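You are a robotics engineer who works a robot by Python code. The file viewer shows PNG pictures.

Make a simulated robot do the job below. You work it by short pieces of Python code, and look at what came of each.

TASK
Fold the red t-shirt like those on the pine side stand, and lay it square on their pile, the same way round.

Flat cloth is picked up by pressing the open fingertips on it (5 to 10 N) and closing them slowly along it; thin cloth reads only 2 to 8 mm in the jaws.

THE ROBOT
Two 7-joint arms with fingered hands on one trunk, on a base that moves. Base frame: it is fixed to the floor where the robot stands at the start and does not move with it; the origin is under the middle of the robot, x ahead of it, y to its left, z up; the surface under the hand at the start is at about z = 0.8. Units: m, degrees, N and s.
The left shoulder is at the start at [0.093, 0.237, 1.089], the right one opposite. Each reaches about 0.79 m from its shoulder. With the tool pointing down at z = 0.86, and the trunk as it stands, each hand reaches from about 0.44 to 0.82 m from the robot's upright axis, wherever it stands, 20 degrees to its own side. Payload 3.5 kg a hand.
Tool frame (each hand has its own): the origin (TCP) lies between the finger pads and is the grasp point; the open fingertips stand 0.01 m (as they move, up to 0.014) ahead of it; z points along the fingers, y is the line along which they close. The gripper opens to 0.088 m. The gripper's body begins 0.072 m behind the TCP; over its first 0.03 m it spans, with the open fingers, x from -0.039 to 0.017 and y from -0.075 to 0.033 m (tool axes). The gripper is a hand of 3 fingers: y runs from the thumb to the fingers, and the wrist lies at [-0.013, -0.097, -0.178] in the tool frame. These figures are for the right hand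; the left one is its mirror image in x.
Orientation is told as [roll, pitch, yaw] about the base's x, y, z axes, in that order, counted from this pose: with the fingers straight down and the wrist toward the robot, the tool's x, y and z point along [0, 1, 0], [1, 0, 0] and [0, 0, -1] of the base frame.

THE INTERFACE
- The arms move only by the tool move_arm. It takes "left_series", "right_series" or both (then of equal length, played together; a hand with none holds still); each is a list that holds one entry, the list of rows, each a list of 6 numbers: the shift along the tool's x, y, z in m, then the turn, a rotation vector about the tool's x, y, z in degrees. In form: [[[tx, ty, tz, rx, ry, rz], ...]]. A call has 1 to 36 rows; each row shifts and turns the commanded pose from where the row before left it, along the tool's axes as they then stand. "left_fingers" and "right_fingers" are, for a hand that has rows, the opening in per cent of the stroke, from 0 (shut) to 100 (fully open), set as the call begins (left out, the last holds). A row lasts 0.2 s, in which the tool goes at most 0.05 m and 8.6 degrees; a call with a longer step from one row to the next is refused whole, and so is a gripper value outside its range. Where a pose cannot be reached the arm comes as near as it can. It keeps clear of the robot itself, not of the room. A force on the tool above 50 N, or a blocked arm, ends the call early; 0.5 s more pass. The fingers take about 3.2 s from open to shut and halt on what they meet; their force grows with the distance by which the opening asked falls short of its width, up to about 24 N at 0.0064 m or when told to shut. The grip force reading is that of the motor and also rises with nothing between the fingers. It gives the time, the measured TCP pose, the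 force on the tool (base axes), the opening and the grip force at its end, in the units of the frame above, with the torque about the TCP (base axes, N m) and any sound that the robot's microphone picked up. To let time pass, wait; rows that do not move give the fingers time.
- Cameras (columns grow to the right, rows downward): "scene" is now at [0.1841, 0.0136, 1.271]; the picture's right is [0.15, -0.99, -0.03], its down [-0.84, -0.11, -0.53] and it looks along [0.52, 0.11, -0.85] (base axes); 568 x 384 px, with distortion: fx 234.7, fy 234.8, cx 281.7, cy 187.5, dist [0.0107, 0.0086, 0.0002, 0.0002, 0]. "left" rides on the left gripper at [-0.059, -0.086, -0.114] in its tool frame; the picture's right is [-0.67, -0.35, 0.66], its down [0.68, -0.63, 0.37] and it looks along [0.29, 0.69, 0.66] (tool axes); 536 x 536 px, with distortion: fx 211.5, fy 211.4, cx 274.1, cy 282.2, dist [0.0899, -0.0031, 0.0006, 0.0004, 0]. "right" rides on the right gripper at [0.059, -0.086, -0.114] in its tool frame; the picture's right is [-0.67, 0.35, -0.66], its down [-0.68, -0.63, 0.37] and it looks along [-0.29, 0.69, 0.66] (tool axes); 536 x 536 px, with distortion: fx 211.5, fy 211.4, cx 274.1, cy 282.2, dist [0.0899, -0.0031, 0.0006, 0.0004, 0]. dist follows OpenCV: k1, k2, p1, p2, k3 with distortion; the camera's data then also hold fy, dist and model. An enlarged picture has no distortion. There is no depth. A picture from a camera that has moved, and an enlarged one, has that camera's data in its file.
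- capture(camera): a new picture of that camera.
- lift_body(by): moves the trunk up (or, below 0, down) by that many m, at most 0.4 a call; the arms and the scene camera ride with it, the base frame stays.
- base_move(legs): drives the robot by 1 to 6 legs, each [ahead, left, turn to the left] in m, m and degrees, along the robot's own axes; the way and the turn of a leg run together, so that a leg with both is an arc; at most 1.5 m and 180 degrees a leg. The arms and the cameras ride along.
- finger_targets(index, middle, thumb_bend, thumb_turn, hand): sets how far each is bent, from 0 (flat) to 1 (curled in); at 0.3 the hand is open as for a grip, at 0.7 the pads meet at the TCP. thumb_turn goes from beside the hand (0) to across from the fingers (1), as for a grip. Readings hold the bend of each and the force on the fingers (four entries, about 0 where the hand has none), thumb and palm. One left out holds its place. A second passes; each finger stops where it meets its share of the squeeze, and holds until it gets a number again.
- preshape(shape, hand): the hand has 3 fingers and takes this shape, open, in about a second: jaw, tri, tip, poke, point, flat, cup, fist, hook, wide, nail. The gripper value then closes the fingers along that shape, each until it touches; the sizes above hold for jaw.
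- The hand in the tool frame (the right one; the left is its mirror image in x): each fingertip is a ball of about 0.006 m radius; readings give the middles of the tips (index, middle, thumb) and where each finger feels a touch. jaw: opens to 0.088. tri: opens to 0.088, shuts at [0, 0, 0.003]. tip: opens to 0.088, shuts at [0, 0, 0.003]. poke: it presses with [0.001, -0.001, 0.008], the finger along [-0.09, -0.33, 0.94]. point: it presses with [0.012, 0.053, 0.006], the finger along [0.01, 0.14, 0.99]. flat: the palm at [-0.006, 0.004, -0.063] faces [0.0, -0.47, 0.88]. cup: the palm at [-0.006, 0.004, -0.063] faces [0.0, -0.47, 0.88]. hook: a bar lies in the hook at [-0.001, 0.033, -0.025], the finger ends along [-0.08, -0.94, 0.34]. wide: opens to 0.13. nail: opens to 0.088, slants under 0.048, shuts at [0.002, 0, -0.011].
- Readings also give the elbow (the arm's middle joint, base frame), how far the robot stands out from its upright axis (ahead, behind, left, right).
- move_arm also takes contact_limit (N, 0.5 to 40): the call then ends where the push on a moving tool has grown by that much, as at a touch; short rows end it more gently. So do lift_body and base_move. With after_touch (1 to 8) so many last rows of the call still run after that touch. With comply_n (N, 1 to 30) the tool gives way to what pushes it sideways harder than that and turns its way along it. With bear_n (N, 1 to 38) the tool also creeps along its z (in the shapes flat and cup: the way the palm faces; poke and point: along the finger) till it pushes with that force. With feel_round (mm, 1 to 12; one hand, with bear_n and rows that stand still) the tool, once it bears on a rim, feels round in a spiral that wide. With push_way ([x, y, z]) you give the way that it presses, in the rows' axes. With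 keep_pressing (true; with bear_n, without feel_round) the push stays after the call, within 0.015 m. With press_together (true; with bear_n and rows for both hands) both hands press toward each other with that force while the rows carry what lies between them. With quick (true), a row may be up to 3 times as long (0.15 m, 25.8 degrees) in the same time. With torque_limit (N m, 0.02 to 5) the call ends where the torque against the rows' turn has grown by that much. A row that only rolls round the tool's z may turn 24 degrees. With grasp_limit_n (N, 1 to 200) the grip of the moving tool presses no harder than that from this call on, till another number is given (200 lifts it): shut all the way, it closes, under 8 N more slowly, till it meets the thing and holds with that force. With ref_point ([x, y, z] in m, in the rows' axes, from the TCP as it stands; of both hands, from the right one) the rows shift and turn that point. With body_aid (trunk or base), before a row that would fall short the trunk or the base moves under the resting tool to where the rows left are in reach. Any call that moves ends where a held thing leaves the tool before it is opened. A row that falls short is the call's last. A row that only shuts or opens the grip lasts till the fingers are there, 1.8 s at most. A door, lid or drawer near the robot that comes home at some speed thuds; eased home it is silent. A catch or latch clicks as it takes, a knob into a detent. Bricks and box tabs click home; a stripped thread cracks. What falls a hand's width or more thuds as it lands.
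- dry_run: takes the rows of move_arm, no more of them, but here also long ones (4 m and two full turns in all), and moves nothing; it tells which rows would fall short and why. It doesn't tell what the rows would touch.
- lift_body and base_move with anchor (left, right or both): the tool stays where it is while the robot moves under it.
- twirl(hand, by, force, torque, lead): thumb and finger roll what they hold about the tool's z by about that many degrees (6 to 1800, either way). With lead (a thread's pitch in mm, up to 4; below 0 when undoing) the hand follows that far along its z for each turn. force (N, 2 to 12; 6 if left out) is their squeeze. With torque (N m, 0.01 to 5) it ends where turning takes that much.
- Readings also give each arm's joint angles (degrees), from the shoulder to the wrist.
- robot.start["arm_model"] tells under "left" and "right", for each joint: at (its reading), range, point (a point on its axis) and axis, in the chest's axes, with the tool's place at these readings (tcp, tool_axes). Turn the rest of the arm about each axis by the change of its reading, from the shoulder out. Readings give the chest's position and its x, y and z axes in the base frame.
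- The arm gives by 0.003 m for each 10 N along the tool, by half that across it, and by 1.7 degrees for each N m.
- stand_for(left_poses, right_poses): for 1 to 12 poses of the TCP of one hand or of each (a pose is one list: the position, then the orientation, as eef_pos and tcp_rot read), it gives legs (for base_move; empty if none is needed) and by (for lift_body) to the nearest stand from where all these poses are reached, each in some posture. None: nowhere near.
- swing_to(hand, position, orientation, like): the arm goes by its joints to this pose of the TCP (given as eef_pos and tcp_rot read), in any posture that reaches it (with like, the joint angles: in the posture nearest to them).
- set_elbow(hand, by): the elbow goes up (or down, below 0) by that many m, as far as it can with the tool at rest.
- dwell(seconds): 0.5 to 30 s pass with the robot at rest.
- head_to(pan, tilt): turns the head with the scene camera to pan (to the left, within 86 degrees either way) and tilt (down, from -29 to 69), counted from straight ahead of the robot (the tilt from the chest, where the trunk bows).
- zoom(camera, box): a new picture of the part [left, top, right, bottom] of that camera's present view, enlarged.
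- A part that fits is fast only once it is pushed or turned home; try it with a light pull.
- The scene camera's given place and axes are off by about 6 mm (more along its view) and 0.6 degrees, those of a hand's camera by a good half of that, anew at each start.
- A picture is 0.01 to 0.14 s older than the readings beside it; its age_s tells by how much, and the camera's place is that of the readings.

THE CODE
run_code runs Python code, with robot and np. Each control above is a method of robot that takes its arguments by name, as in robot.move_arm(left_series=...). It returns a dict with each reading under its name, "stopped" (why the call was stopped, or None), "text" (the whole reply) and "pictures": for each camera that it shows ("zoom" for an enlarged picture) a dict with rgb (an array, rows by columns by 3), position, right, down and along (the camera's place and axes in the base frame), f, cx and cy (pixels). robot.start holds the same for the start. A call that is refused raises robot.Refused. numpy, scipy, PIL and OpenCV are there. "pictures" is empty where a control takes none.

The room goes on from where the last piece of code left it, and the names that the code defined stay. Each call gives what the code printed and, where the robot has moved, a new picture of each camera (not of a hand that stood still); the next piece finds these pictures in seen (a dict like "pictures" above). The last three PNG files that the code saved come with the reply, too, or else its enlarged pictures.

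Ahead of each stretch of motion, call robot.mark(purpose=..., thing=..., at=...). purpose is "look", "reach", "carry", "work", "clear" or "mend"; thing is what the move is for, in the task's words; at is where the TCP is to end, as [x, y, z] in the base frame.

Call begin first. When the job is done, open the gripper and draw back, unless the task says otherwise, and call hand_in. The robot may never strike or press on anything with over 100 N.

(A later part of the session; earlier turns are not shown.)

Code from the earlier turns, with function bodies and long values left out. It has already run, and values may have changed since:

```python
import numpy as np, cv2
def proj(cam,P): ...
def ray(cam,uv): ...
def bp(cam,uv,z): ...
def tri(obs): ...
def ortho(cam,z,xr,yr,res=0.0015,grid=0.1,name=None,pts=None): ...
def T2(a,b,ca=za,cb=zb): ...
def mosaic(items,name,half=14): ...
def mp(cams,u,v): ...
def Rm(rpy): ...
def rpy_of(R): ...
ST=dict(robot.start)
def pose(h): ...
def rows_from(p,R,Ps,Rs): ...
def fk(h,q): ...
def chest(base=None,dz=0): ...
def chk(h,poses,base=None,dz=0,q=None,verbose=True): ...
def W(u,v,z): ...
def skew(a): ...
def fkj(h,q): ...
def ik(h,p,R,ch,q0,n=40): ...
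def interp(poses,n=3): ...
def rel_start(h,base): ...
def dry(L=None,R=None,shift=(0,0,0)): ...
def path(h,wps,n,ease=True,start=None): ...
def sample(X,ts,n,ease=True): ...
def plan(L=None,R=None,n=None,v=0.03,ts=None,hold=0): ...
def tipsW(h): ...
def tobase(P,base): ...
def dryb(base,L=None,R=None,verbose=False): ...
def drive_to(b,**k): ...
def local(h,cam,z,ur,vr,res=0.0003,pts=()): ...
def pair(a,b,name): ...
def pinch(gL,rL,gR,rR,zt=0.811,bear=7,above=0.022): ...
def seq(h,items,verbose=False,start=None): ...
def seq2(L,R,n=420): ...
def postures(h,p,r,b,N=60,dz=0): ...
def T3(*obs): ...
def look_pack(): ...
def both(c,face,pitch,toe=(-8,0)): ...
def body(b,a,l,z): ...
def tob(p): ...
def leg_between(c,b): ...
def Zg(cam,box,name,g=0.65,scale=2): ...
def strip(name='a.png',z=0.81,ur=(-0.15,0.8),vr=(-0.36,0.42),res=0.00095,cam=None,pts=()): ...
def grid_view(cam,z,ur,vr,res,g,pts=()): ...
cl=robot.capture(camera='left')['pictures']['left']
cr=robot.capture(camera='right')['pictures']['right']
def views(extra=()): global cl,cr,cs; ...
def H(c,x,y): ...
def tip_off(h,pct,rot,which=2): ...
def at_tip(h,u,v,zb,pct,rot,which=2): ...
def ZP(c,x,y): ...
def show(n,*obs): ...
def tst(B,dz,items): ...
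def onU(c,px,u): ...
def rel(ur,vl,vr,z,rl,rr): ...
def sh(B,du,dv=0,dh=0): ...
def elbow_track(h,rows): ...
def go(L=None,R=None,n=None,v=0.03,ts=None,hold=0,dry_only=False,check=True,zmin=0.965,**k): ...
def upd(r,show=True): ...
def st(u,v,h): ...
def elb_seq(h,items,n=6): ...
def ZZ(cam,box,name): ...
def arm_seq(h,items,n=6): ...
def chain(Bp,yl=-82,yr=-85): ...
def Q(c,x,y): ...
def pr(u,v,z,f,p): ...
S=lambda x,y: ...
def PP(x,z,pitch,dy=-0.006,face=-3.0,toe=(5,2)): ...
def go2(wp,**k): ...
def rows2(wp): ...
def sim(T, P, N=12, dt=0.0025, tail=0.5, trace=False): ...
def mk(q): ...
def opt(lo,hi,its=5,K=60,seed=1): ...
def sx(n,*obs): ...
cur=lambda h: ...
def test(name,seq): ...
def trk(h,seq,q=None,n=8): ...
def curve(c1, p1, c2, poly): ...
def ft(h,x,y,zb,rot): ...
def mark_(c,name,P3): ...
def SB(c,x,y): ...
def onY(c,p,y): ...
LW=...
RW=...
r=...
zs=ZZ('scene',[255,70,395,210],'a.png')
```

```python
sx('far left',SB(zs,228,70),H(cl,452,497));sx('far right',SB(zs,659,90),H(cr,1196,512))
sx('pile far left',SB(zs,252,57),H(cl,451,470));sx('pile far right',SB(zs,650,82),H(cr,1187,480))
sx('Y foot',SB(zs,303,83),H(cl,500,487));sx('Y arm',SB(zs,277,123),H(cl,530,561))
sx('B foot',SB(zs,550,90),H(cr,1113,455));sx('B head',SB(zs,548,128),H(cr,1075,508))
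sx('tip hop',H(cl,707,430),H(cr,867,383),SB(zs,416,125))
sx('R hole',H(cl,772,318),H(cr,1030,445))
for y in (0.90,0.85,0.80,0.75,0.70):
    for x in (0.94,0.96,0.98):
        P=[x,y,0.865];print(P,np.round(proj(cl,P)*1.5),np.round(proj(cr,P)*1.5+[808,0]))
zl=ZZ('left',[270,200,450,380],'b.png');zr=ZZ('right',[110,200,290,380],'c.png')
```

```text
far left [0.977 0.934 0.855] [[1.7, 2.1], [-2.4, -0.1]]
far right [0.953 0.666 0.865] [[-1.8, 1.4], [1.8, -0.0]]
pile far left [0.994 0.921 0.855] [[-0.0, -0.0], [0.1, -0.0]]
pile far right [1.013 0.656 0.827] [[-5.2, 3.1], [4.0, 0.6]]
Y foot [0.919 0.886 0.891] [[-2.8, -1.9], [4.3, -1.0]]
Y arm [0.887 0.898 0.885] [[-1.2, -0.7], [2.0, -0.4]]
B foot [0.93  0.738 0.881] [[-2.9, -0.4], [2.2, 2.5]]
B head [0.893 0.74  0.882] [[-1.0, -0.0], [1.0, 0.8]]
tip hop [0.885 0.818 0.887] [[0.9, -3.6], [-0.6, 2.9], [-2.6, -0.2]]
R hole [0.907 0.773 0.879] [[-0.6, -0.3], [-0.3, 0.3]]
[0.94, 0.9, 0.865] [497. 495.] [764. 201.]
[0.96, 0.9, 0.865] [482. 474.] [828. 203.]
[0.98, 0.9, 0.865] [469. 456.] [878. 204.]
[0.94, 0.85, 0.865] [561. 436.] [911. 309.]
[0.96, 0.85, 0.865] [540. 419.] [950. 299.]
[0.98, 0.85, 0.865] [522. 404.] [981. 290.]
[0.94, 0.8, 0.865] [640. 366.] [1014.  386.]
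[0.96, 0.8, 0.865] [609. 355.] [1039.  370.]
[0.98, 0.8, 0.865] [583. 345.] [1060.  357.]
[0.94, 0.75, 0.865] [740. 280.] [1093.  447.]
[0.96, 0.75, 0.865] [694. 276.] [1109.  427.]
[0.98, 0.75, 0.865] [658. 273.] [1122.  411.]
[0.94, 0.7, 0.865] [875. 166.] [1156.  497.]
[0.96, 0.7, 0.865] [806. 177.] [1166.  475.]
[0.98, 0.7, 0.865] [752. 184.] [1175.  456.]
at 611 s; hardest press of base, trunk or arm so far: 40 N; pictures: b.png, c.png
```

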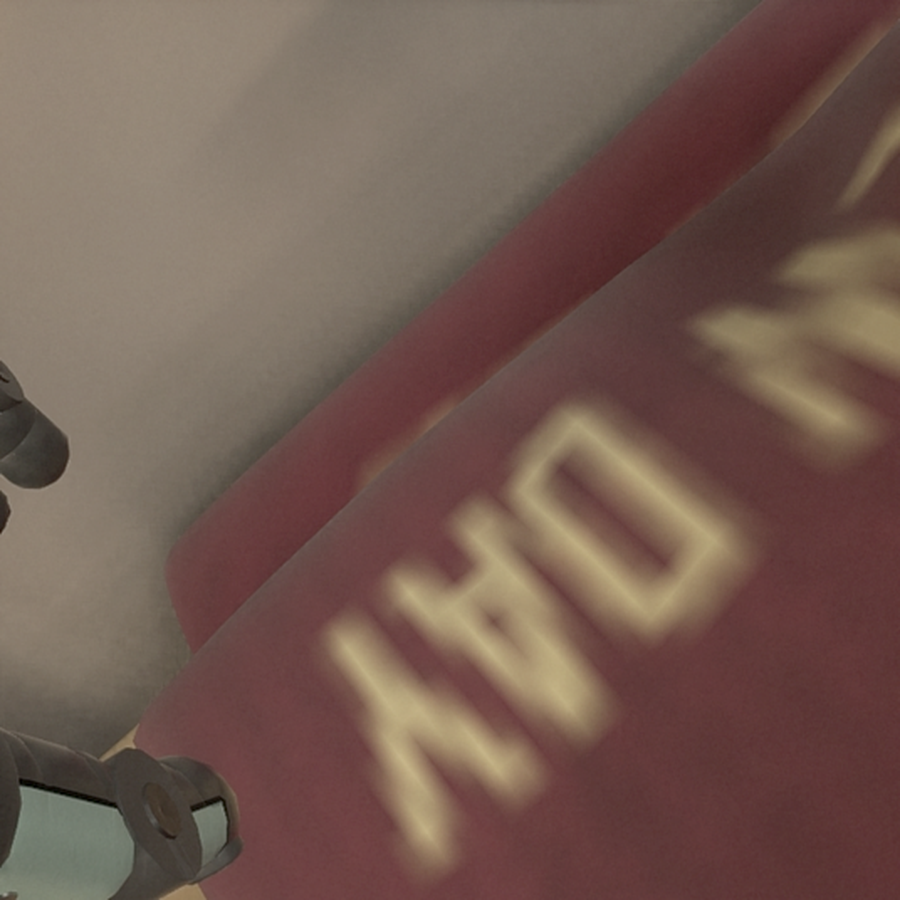

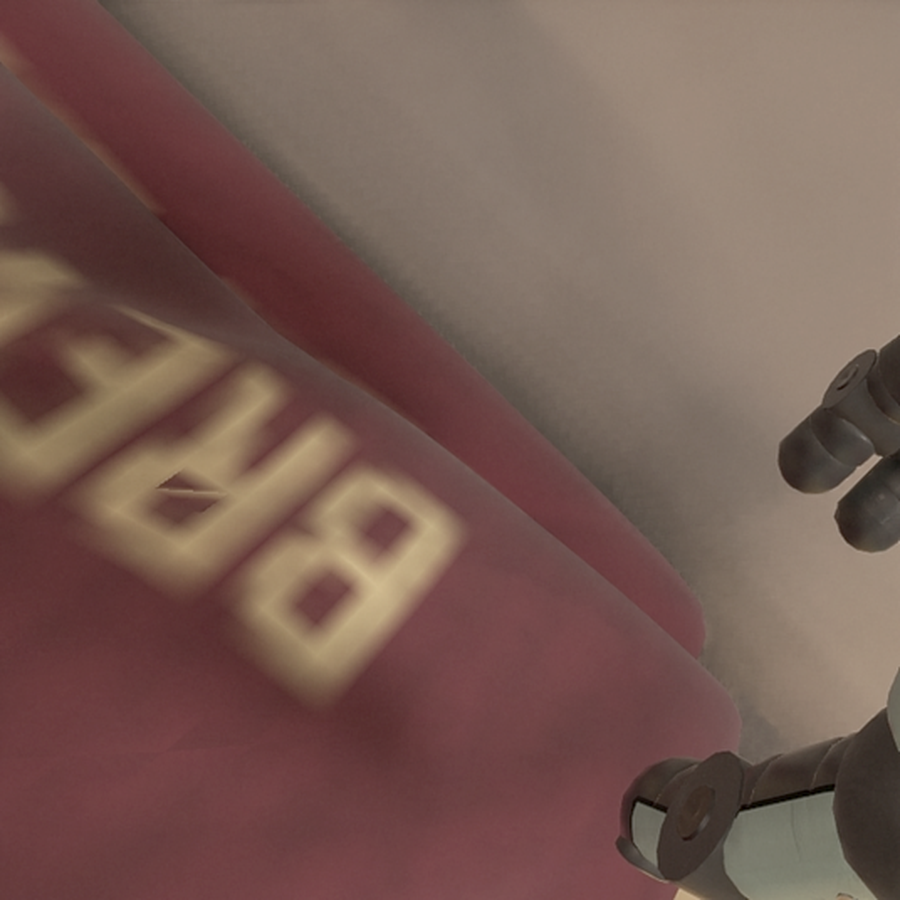

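```python
for p in (4,0,-3):
    print('pitch',p)
    go(L=[([0.948,0.907,0.90],[0,p,-4]),([0.95,0.905,0.855],[0,p,-4])],R=[([0.943,0.702,0.90],[0,p,-3]),([0.945,0.70,0.855],[0,p,-3])],v=0.012,zmin=0.93,dry_only=True)
print(ST['left_joint angles'],ST['right_joint angles'])
```

```text
pitch 4
  elbow left now [0.594, 1.136, 1.13] lowest [0.588 1.002 1.068] end [0.588 1.002 1.068]
  elbow right now [0.551, 0.524, 1.05] lowest [0.559 0.545 1.055] end [0.567 0.655 1.067]
DRY 8 rows:  left hand would fall short: row 6 (row 6: the arm is stretched; short by 0.007 m and 0.0 degrees; the last pose is in reach with the trunk moved by -0.1 m; with body_aid the robot looks for a place from which the rows are in reach)
right hand would fall short: row 4, 6 (row 4: the arm is stretched; short by 0.006 m and 1.0 degrees; the last pose is in reach with the trunk moved by -0.15 m; with bo
pitch 0
  elbow left now [0.594, 1.136, 1.13] lowest [0.598 1.048 1.074] end [0.598 1.048 1.074]
  elbow right now [0.551, 0.524, 1.05] lowest [0.558 0.542 1.053] end [0.568 0.63  1.055]
DRY 8 rows:  every row is in reach
left fingertips at the last pose, as now bent (base frame): [[0.979, 0.898, 0.852], [0.98, 0.912, 0.852], [0.919, 0.907, 0.853]]
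right fingertips at the last pose, as now bent (base frame): [[0.976, 0.704, 0.852], [0.975, 0.69, 0.851], [0.915, 0.702, 0.853]]
pitch -3
  elbow left now [0.594, 1.136, 1.13] lowest [0.6   1.066 1.077] end [0.6   1.066 1.077]
  elbow right now [0.551, 0.524, 1.05] lowest [0.566 0.603 1.043] end [0.566 0.603 1.043]
DRY 8 rows:  every row is in reach
left fingertips at the last pose, as now bent (base frame): [[0.979, 0.898, 0.853], [0.98, 0.912, 0.853], [0.919, 0.907, 0.851]]
right fingertips at the last pose, as now bent (base frame): [[0.976, 0.704, 0.853], [0.975, 0.69, 0.852], [0.914, 0.702, 0.851]]
[103.2, 40.9, -88.9, 69.2, 72.3, -60.8, 84.8] [85.7, 36.4, -55.5, 68.6, 60.8, -75.4, 72.4]
at 611 s; hardest press of base, trunk or arm so far: 40 N; pictures: scene
```

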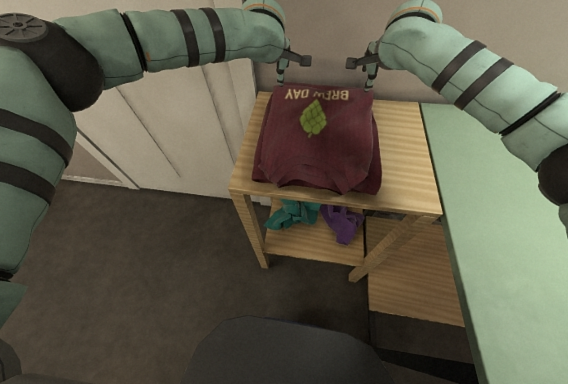

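```python
robot.mark(purpose='reach',thing='red t-shirt, far fold',at=[0.947,0.803,0.857])
r=go(L=[([0.948,0.907,0.905],[0,-3,-4])],R=[([0.943,0.702,0.905],[0,-3,-3])],v=0.012,zmin=0.93,left_fingers=50,right_fingers=50)
if r: r=go(L=[([0.95,0.905,0.857],[0,-1,-4])],R=[([0.945,0.70,0.857],[0,-1,-3])],v=0.008,zmin=0.93,contact_limit=8)
views();print(tipsW('left'),tipsW('right'))
zs=ZZ('scene',[255,70,395,210],'a.png')
```

```text
elbow left now [0.594, 1.136, 1.13] lowest [0.601 1.08  1.105] end [0.601 1.08  1.105]
  elbow right now [0.551, 0.524, 1.05] lowest [0.556 0.537 1.05 ] end [0.568 0.592 1.065]
t 612.8 stopped None base [0.1845, 0.86, -3.6]
  left [0.948, 0.9073, 0.9049] [-0.3, -3.1, -4.1] F [-1.0, -0.4, 0.9] w 0.0442 gf 0.1 ff [0.1, 0.1, 0.0, 0.1, 0.0, 0.0]
  right [0.9451, 0.7021, 0.9042] [-0.3, -3.1, -2.8] F [-0.1, -0.3, 0.8] w 0.0444 gf 0.0 ff [0.0, 0.1, 0.0, 0.1, 0.0, 0.0]
  elbows [0.599, 1.087, 1.112] [0.566, 0.589, 1.065]
  elbow left now [0.599, 1.087, 1.112] lowest [0.6   1.057 1.077] end [0.6   1.057 1.077]
  elbow right now [0.566, 0.589, 1.065] lowest [0.568 0.616 1.05 ] end [0.568 0.616 1.05 ]
t 615.2 stopped None base [0.1845, 0.8601, -3.6]
  left [0.9493, 0.9051, 0.8582] [-0.1, -1.1, -4.1] F [-0.7, 0.1, 4.3] w 0.0442 gf 0.1 ff [0.0, 0.1, 0.0, 0.0, 0.0, 0.0]
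  right [0.945, 0.7009, 0.858] [0.3, -0.6, -2.8] F [0.5, -0.4, 1.5] w 0.0444 gf 0.1 ff [0.0, 0.0, 0.0, 0.1, 0.0, 0.1]
  elbows [0.598, 1.066, 1.081] [0.566, 0.6109, 1.05]
[[0.97641873 0.8980376  0.85563741]
 [0.9775256  0.91199364 0.85531495]
 [0.92040519 0.90696702 0.85554401]] [[0.97364613 0.70471874 0.8557248 ]
 [0.97177153 0.69089505 0.85543947]
 [0.91627096 0.7026154  0.85580011]]
at 616 s; hardest press of base, trunk or arm so far: 40 N; pictures: scene, right, left, s.png, h.png, a.png
```

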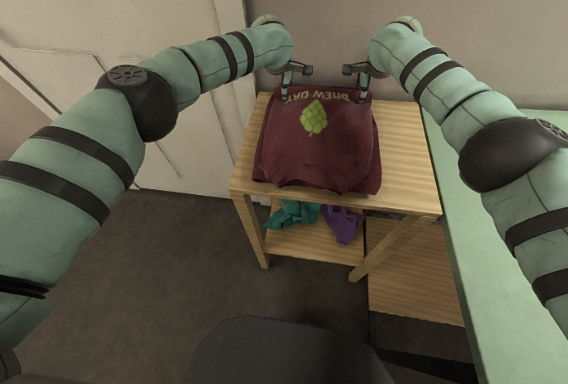

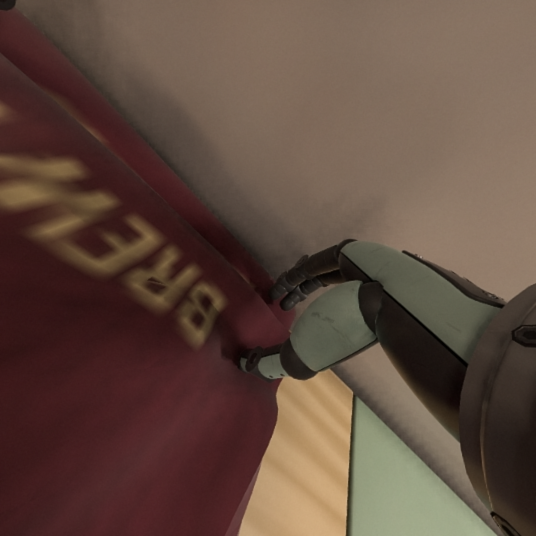

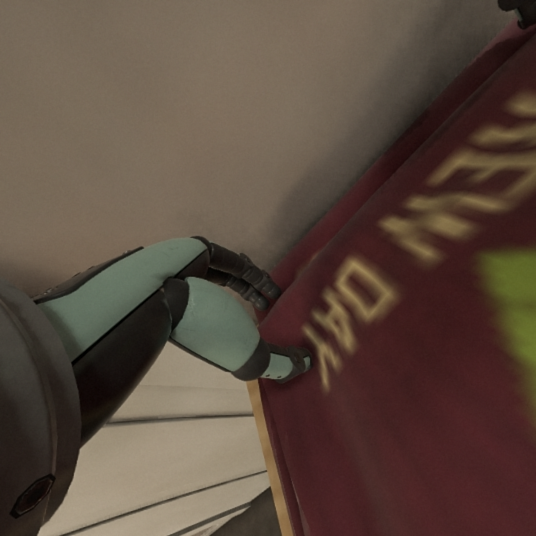

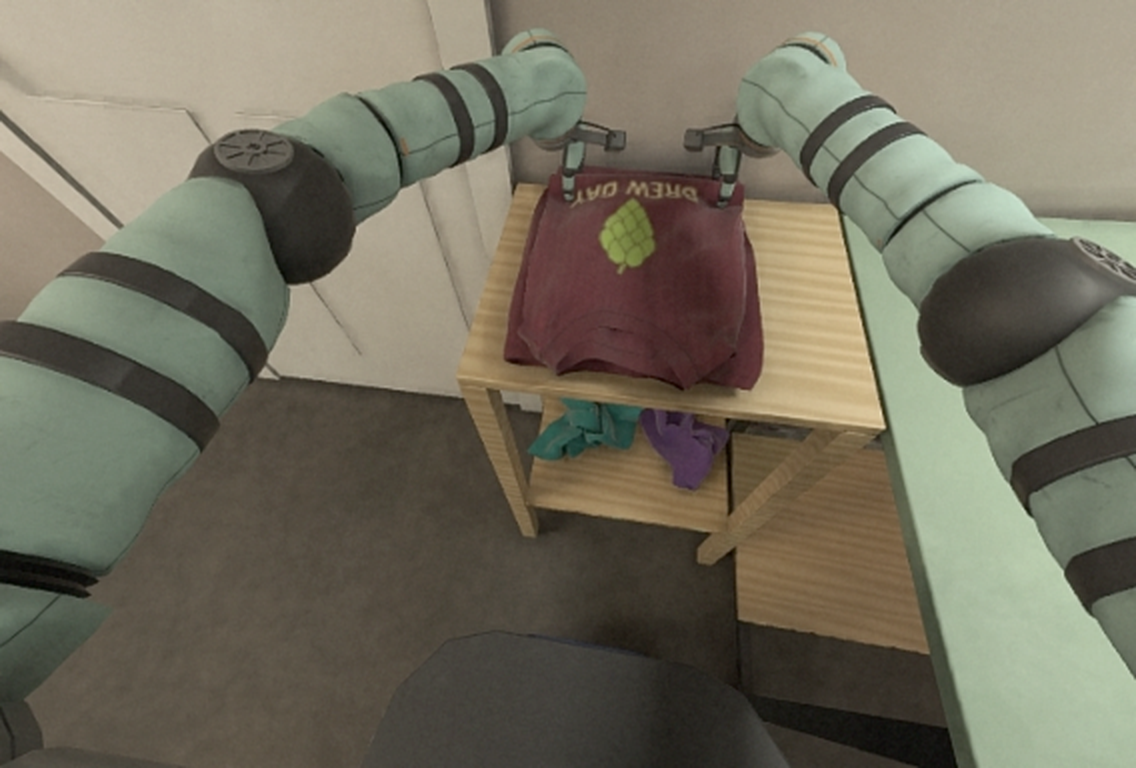

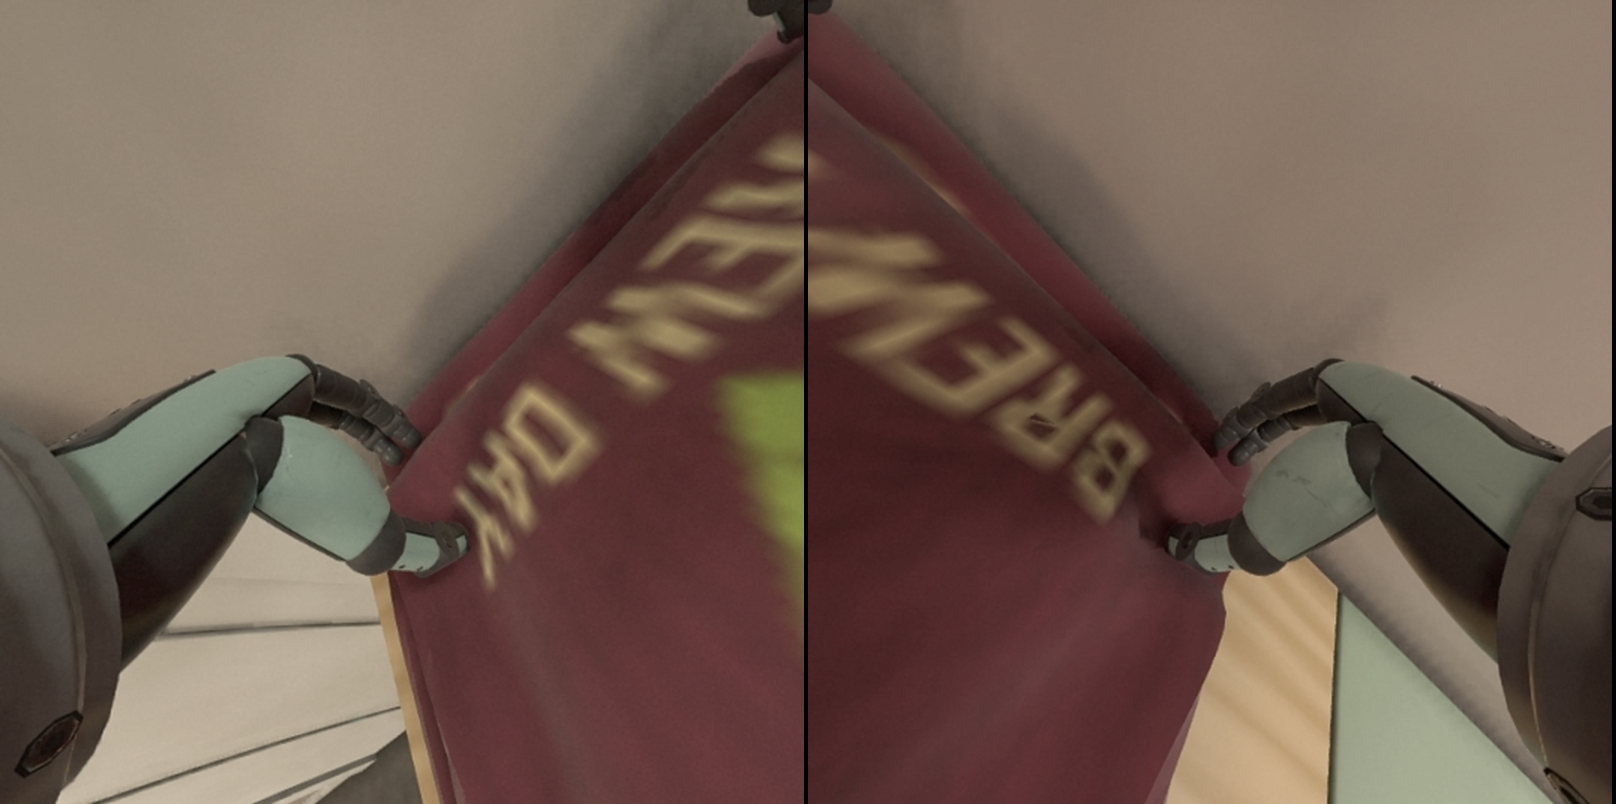

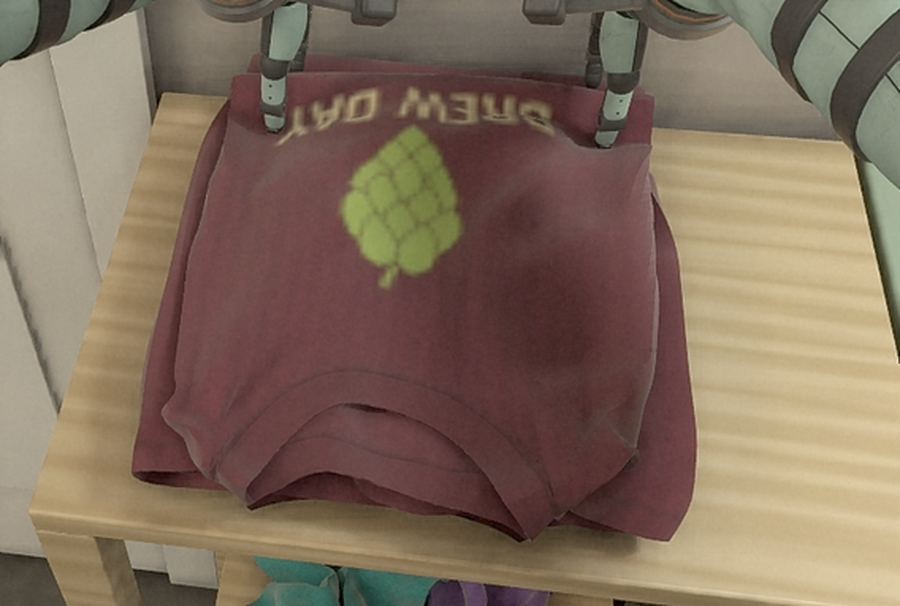

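```python
r=go(L=[([0.940,0.9055,0.8585],[0,-1,-4])],R=[([0.936,0.701,0.858],[0,-1,-3])],n=8,hold=4,zmin=0.93,left_fingers=0,right_fingers=0)
views();print(tipsW('left'),tipsW('right'))
zs=ZZ('scene',[255,70,395,210],'a.png')
```

```text
elbow left now [0.598, 1.066, 1.081] lowest [0.599 1.059 1.077] end [0.6   1.073 1.082]
  elbow right now [0.566, 0.6109, 1.05] lowest [0.565 0.598 1.043] end [0.565 0.598 1.043]
t 618.9 stopped None base [0.1846, 0.86, -3.6]
  left [0.9403, 0.9053, 0.8594] [0.3, -0.9, -4.1] F [0.7, 0.5, 4.2] w 0.0 gf 24.1 ff [0.1, 0.0, 0.0, 0.0, 0.0, 0.1]
  right [0.9348, 0.7007, 0.8582] [-0.1, -1.0, -3.4] F [0.4, -0.8, 2.3] w 0.0 gf 24.1 ff [0.1, 0.0, 0.0, 0.0, 0.0, 0.1]
  elbows [0.599, 1.079, 1.087] [0.563, 0.588, 1.042]
[[0.94240226 0.90015807 0.85531208]
 [0.94576633 0.91345348 0.85502051]
 [0.92703245 0.90696804 0.85629358]] [[0.93808216 0.70610927 0.85504133]
 [0.93557037 0.68912838 0.85504499]
 [0.92115689 0.70120513 0.85516186]]
at 620 s; hardest press of base, trunk or arm so far: 40 N; pictures: scene, right, left, s.png, h.png, a.png
```

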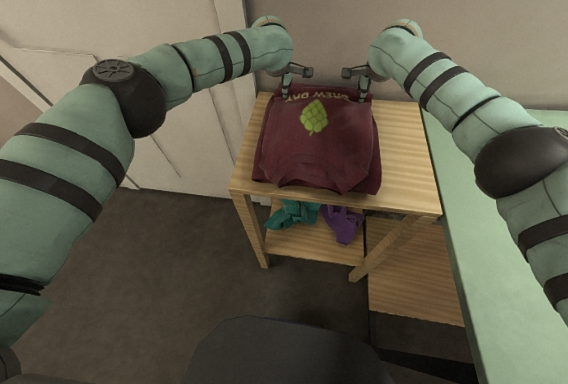

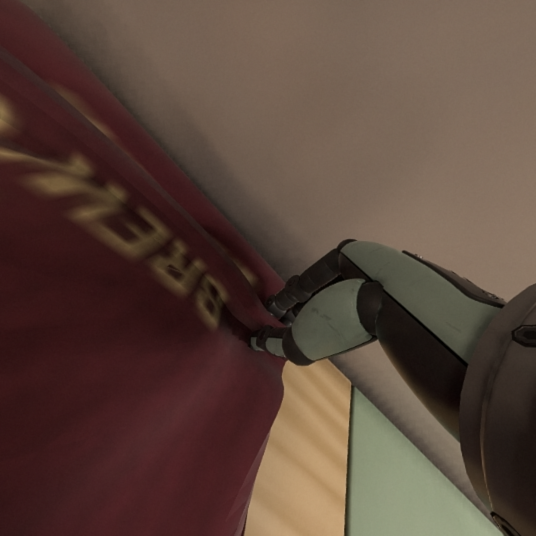

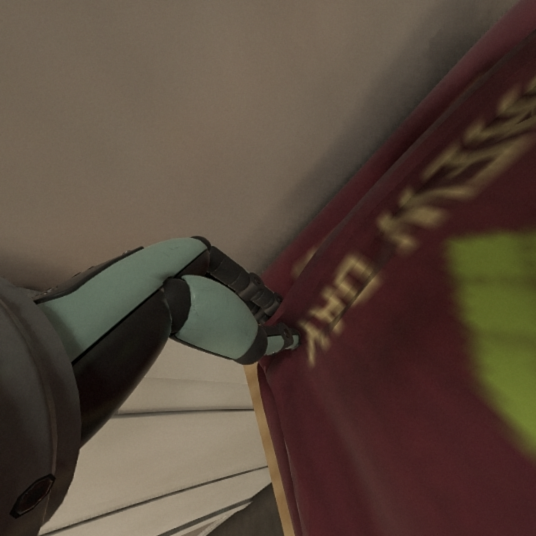

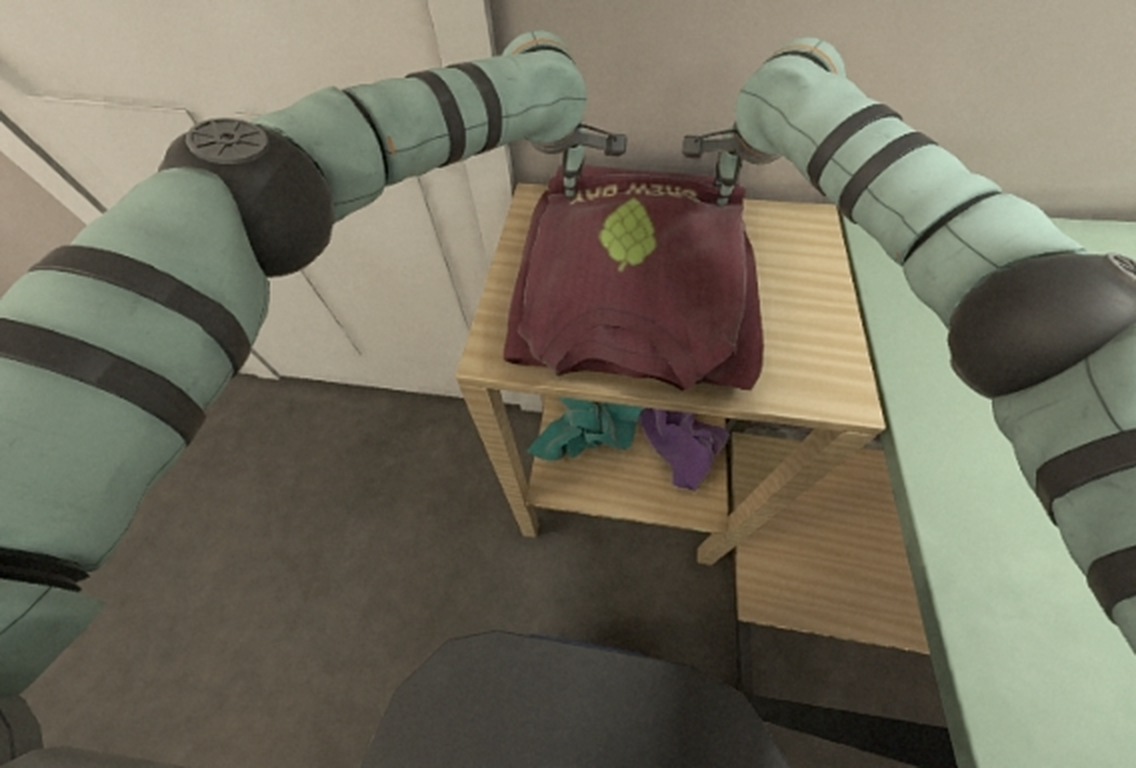

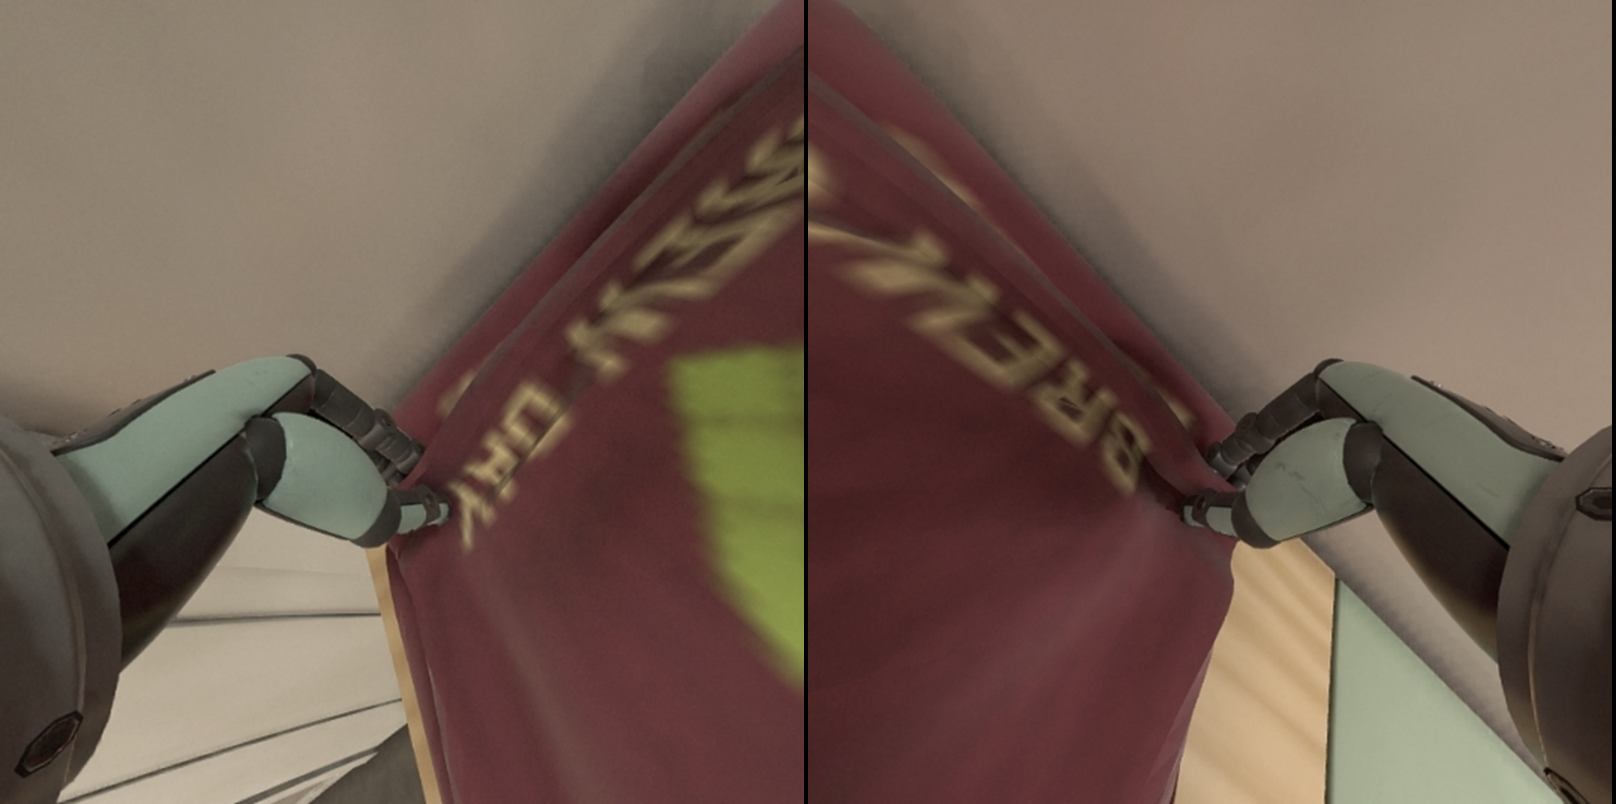

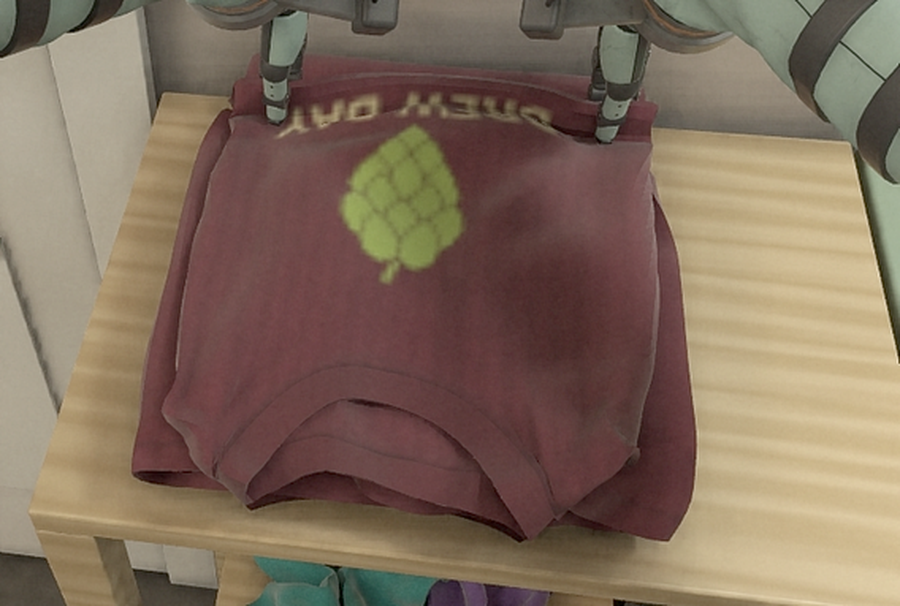

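```python
robot.mark(purpose='carry',thing='red t-shirt',at=[0.97,0.801,0.866])
r=go(L=[([0.944,0.905,0.867],[0,-4,-4]),([0.958,0.9045,0.869],[0,-12,-4]),([0.972,0.904,0.867],[0,-20,-4])],R=[([0.939,0.70,0.866],[0,-4,-3]),([0.953,0.6995,0.868],[0,-12,-3]),([0.967,0.699,0.866],[0,-20,-3])],n=12,zmin=0.93,contact_limit=10)
views();print(tipsW('left'),tipsW('right'))
zs=ZZ('scene',[255,70,395,210],'a.png')
```

```text
elbow left now [0.599, 1.079, 1.087] lowest [0.6   1.092 1.079] end [0.6   1.092 1.079]
  elbow right now [0.563, 0.588, 1.042] lowest [0.557 0.569 1.023] end [0.557 0.569 1.023]
t 623.2 stopped None base [0.1845, 0.86, -3.6]
  left [0.9723, 0.905, 0.8651] [-0.3, -19.7, -3.7] F [-1.9, 0.0, 1.4] w 0.0 gf 23.5 ff [0.0, 0.1, 0.0, 0.0, 0.0, 0.1]
  right [0.9659, 0.6988, 0.8655] [0.2, -20.2, -3.0] F [0.2, 1.3, 0.4] w 0.0 gf 23.7 ff [0.0, 0.1, 0.0, 0.0, 0.1, 0.0]
  elbows [0.599, 1.097, 1.084] [0.555, 0.56, 1.025]
[[0.9766145  0.89949027 0.86276164]
 [0.9789976  0.915564   0.86198327]
 [0.96202078 0.90515057 0.8587711 ]] [[0.97000826 0.70420353 0.86351655]
 [0.96772809 0.68719967 0.86294258]
 [0.95394279 0.69963671 0.85810778]]
at 623 s; hardest press of base, trunk or arm so far: 40 N; pictures: scene, right, left, s.png, h.png, a.png
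```

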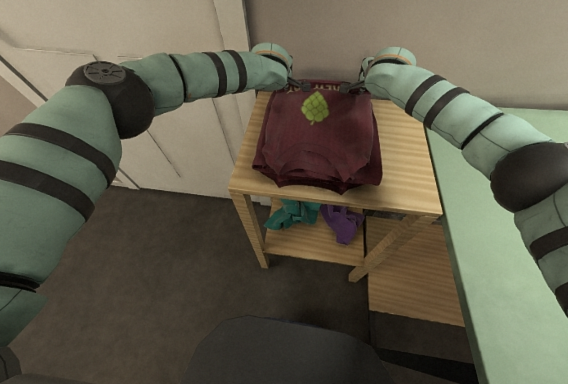

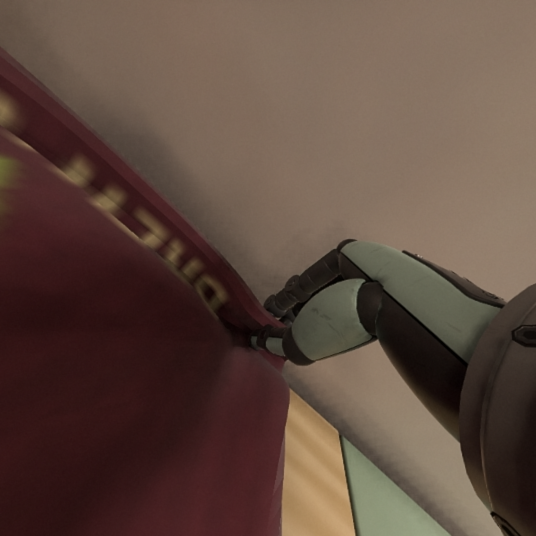

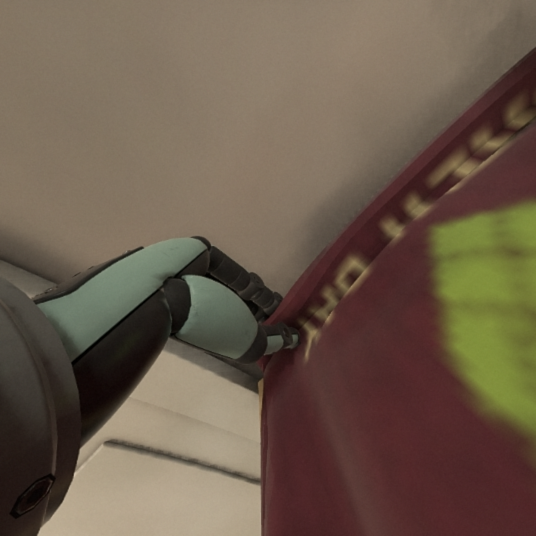

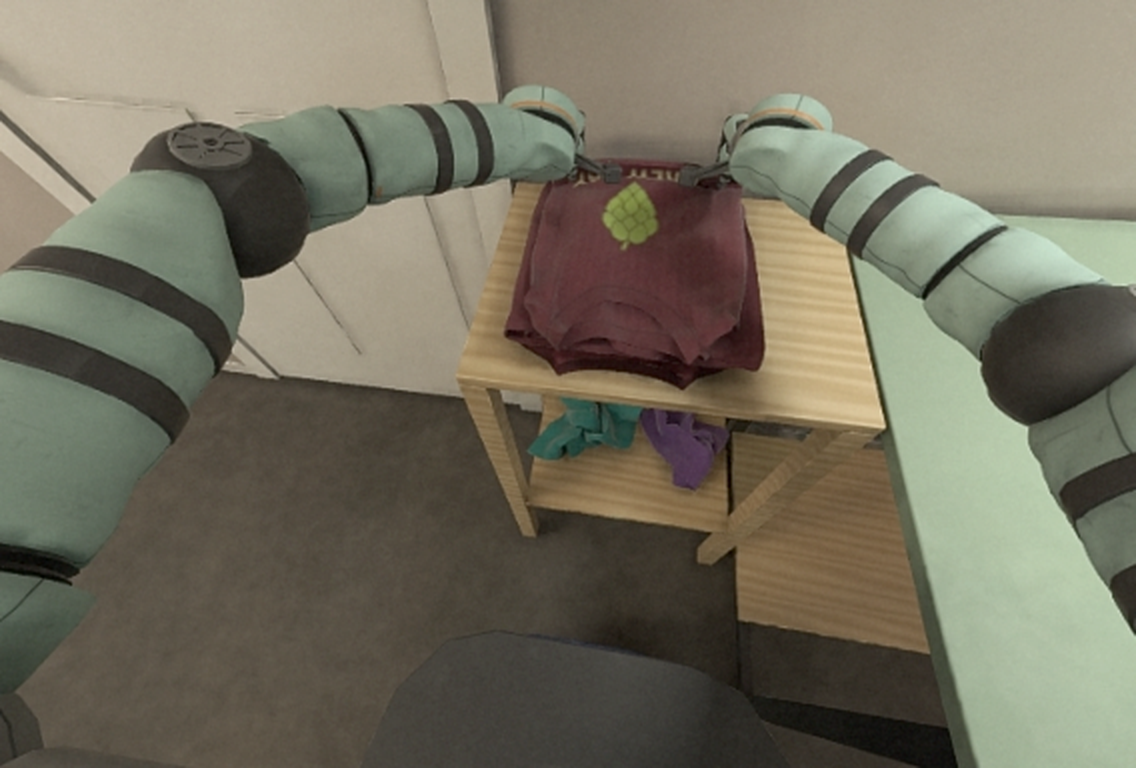

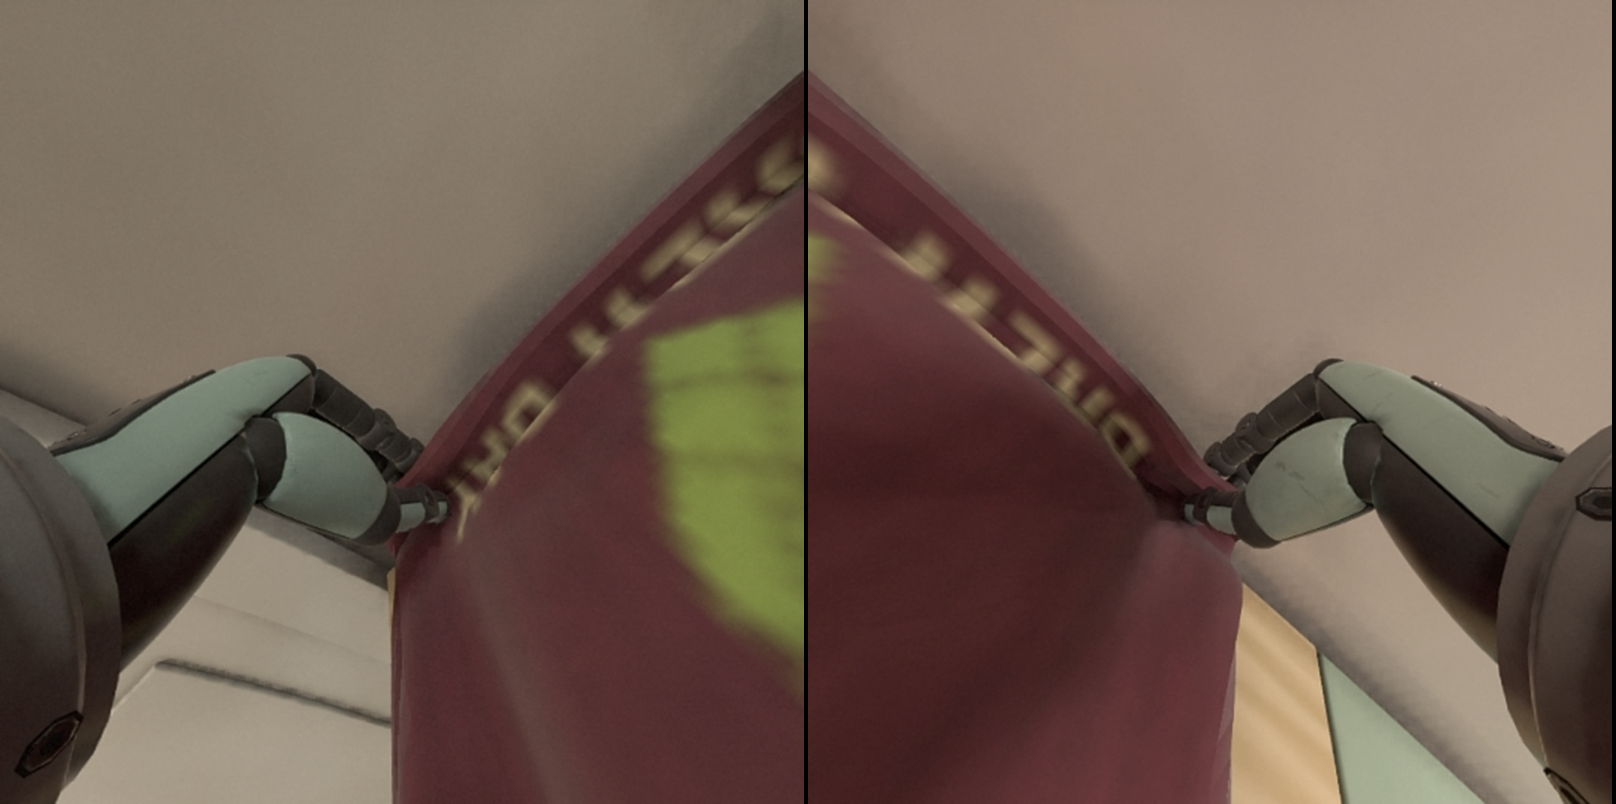

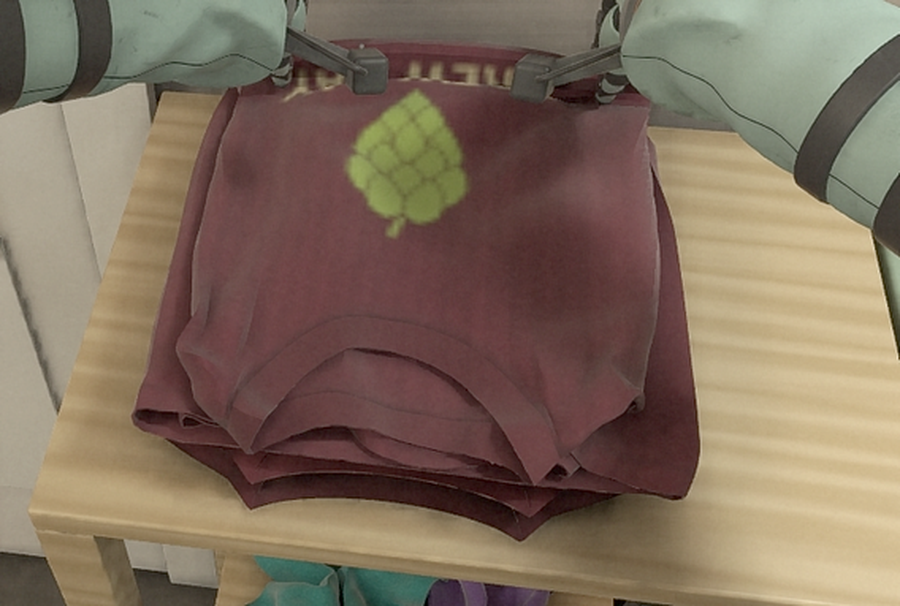

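```python
robot.mark(purpose='clear',thing='red t-shirt',at=[0.95,0.80,0.93])
r=upd(robot.move_arm(left_series=[[[0.]*6]*4],right_series=[[[0.]*6]*4],left_fingers=26,right_fingers=26))
r=go(L=[([0.971,0.904,0.885],[0,-21,-4]),([0.967,0.904,0.91],[0,-23,-4]),([0.95,0.904,0.93],[0,-26,-4])],R=[([0.965,0.699,0.885],[0,-21,-3]),([0.961,0.699,0.91],[0,-23,-3]),([0.945,0.699,0.93],[0,-26,-3])],v=0.012,zmin=0.93)
views()
zs=ZZ('scene',[255,70,395,210],'a.png')
```

```text
t 625.2 stopped None base [0.1845, 0.86, -3.6]
  left [0.9727, 0.9045, 0.8648] [-0.3, -19.8, -3.7] F [-0.3, 1.2, 0.5] w 0.0159 gf 2.6 ff [0.0, 0.1, 0.0, 0.0, 0.0, 0.0]
  right [0.9663, 0.6988, 0.8651] [0.2, -20.3, -3.0] F [0.7, 1.0, 0.1] w 0.0175 gf 2.4 ff [0.0, 0.1, 0.1, 0.1, 0.0, 0.0]
  elbow left now [0.599, 1.097, 1.084] lowest [0.601 1.095 1.084] end [0.597 1.132 1.118]
  elbow right now [0.555, 0.559, 1.025] lowest [0.558 0.562 1.027] end [0.55  0.523 1.037]
t 627.1 stopped None base [0.1845, 0.8601, -3.6]
  left [0.9494, 0.9036, 0.9299] [0.2, -25.9, -3.9] F [-0.7, 0.9, -1.9] w 0.0209 gf 0.0 ff [0.1, 0.1, 0.2, 0.0, 0.0, 0.0]
  right [0.9444, 0.6992, 0.93] [0.0, -25.8, -2.9] F [0.4, 0.1, -0.2] w 0.0209 gf 0.1 ff [0.0, 0.1, 0.0, 0.0, 0.0, 0.1]
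  elbows [0.594, 1.134, 1.123] [0.547, 0.52, 1.04]
at 627 s; hardest press of base, trunk or arm so far: 40 N; pictures: scene, right, left, s.png, h.png, a.png
```

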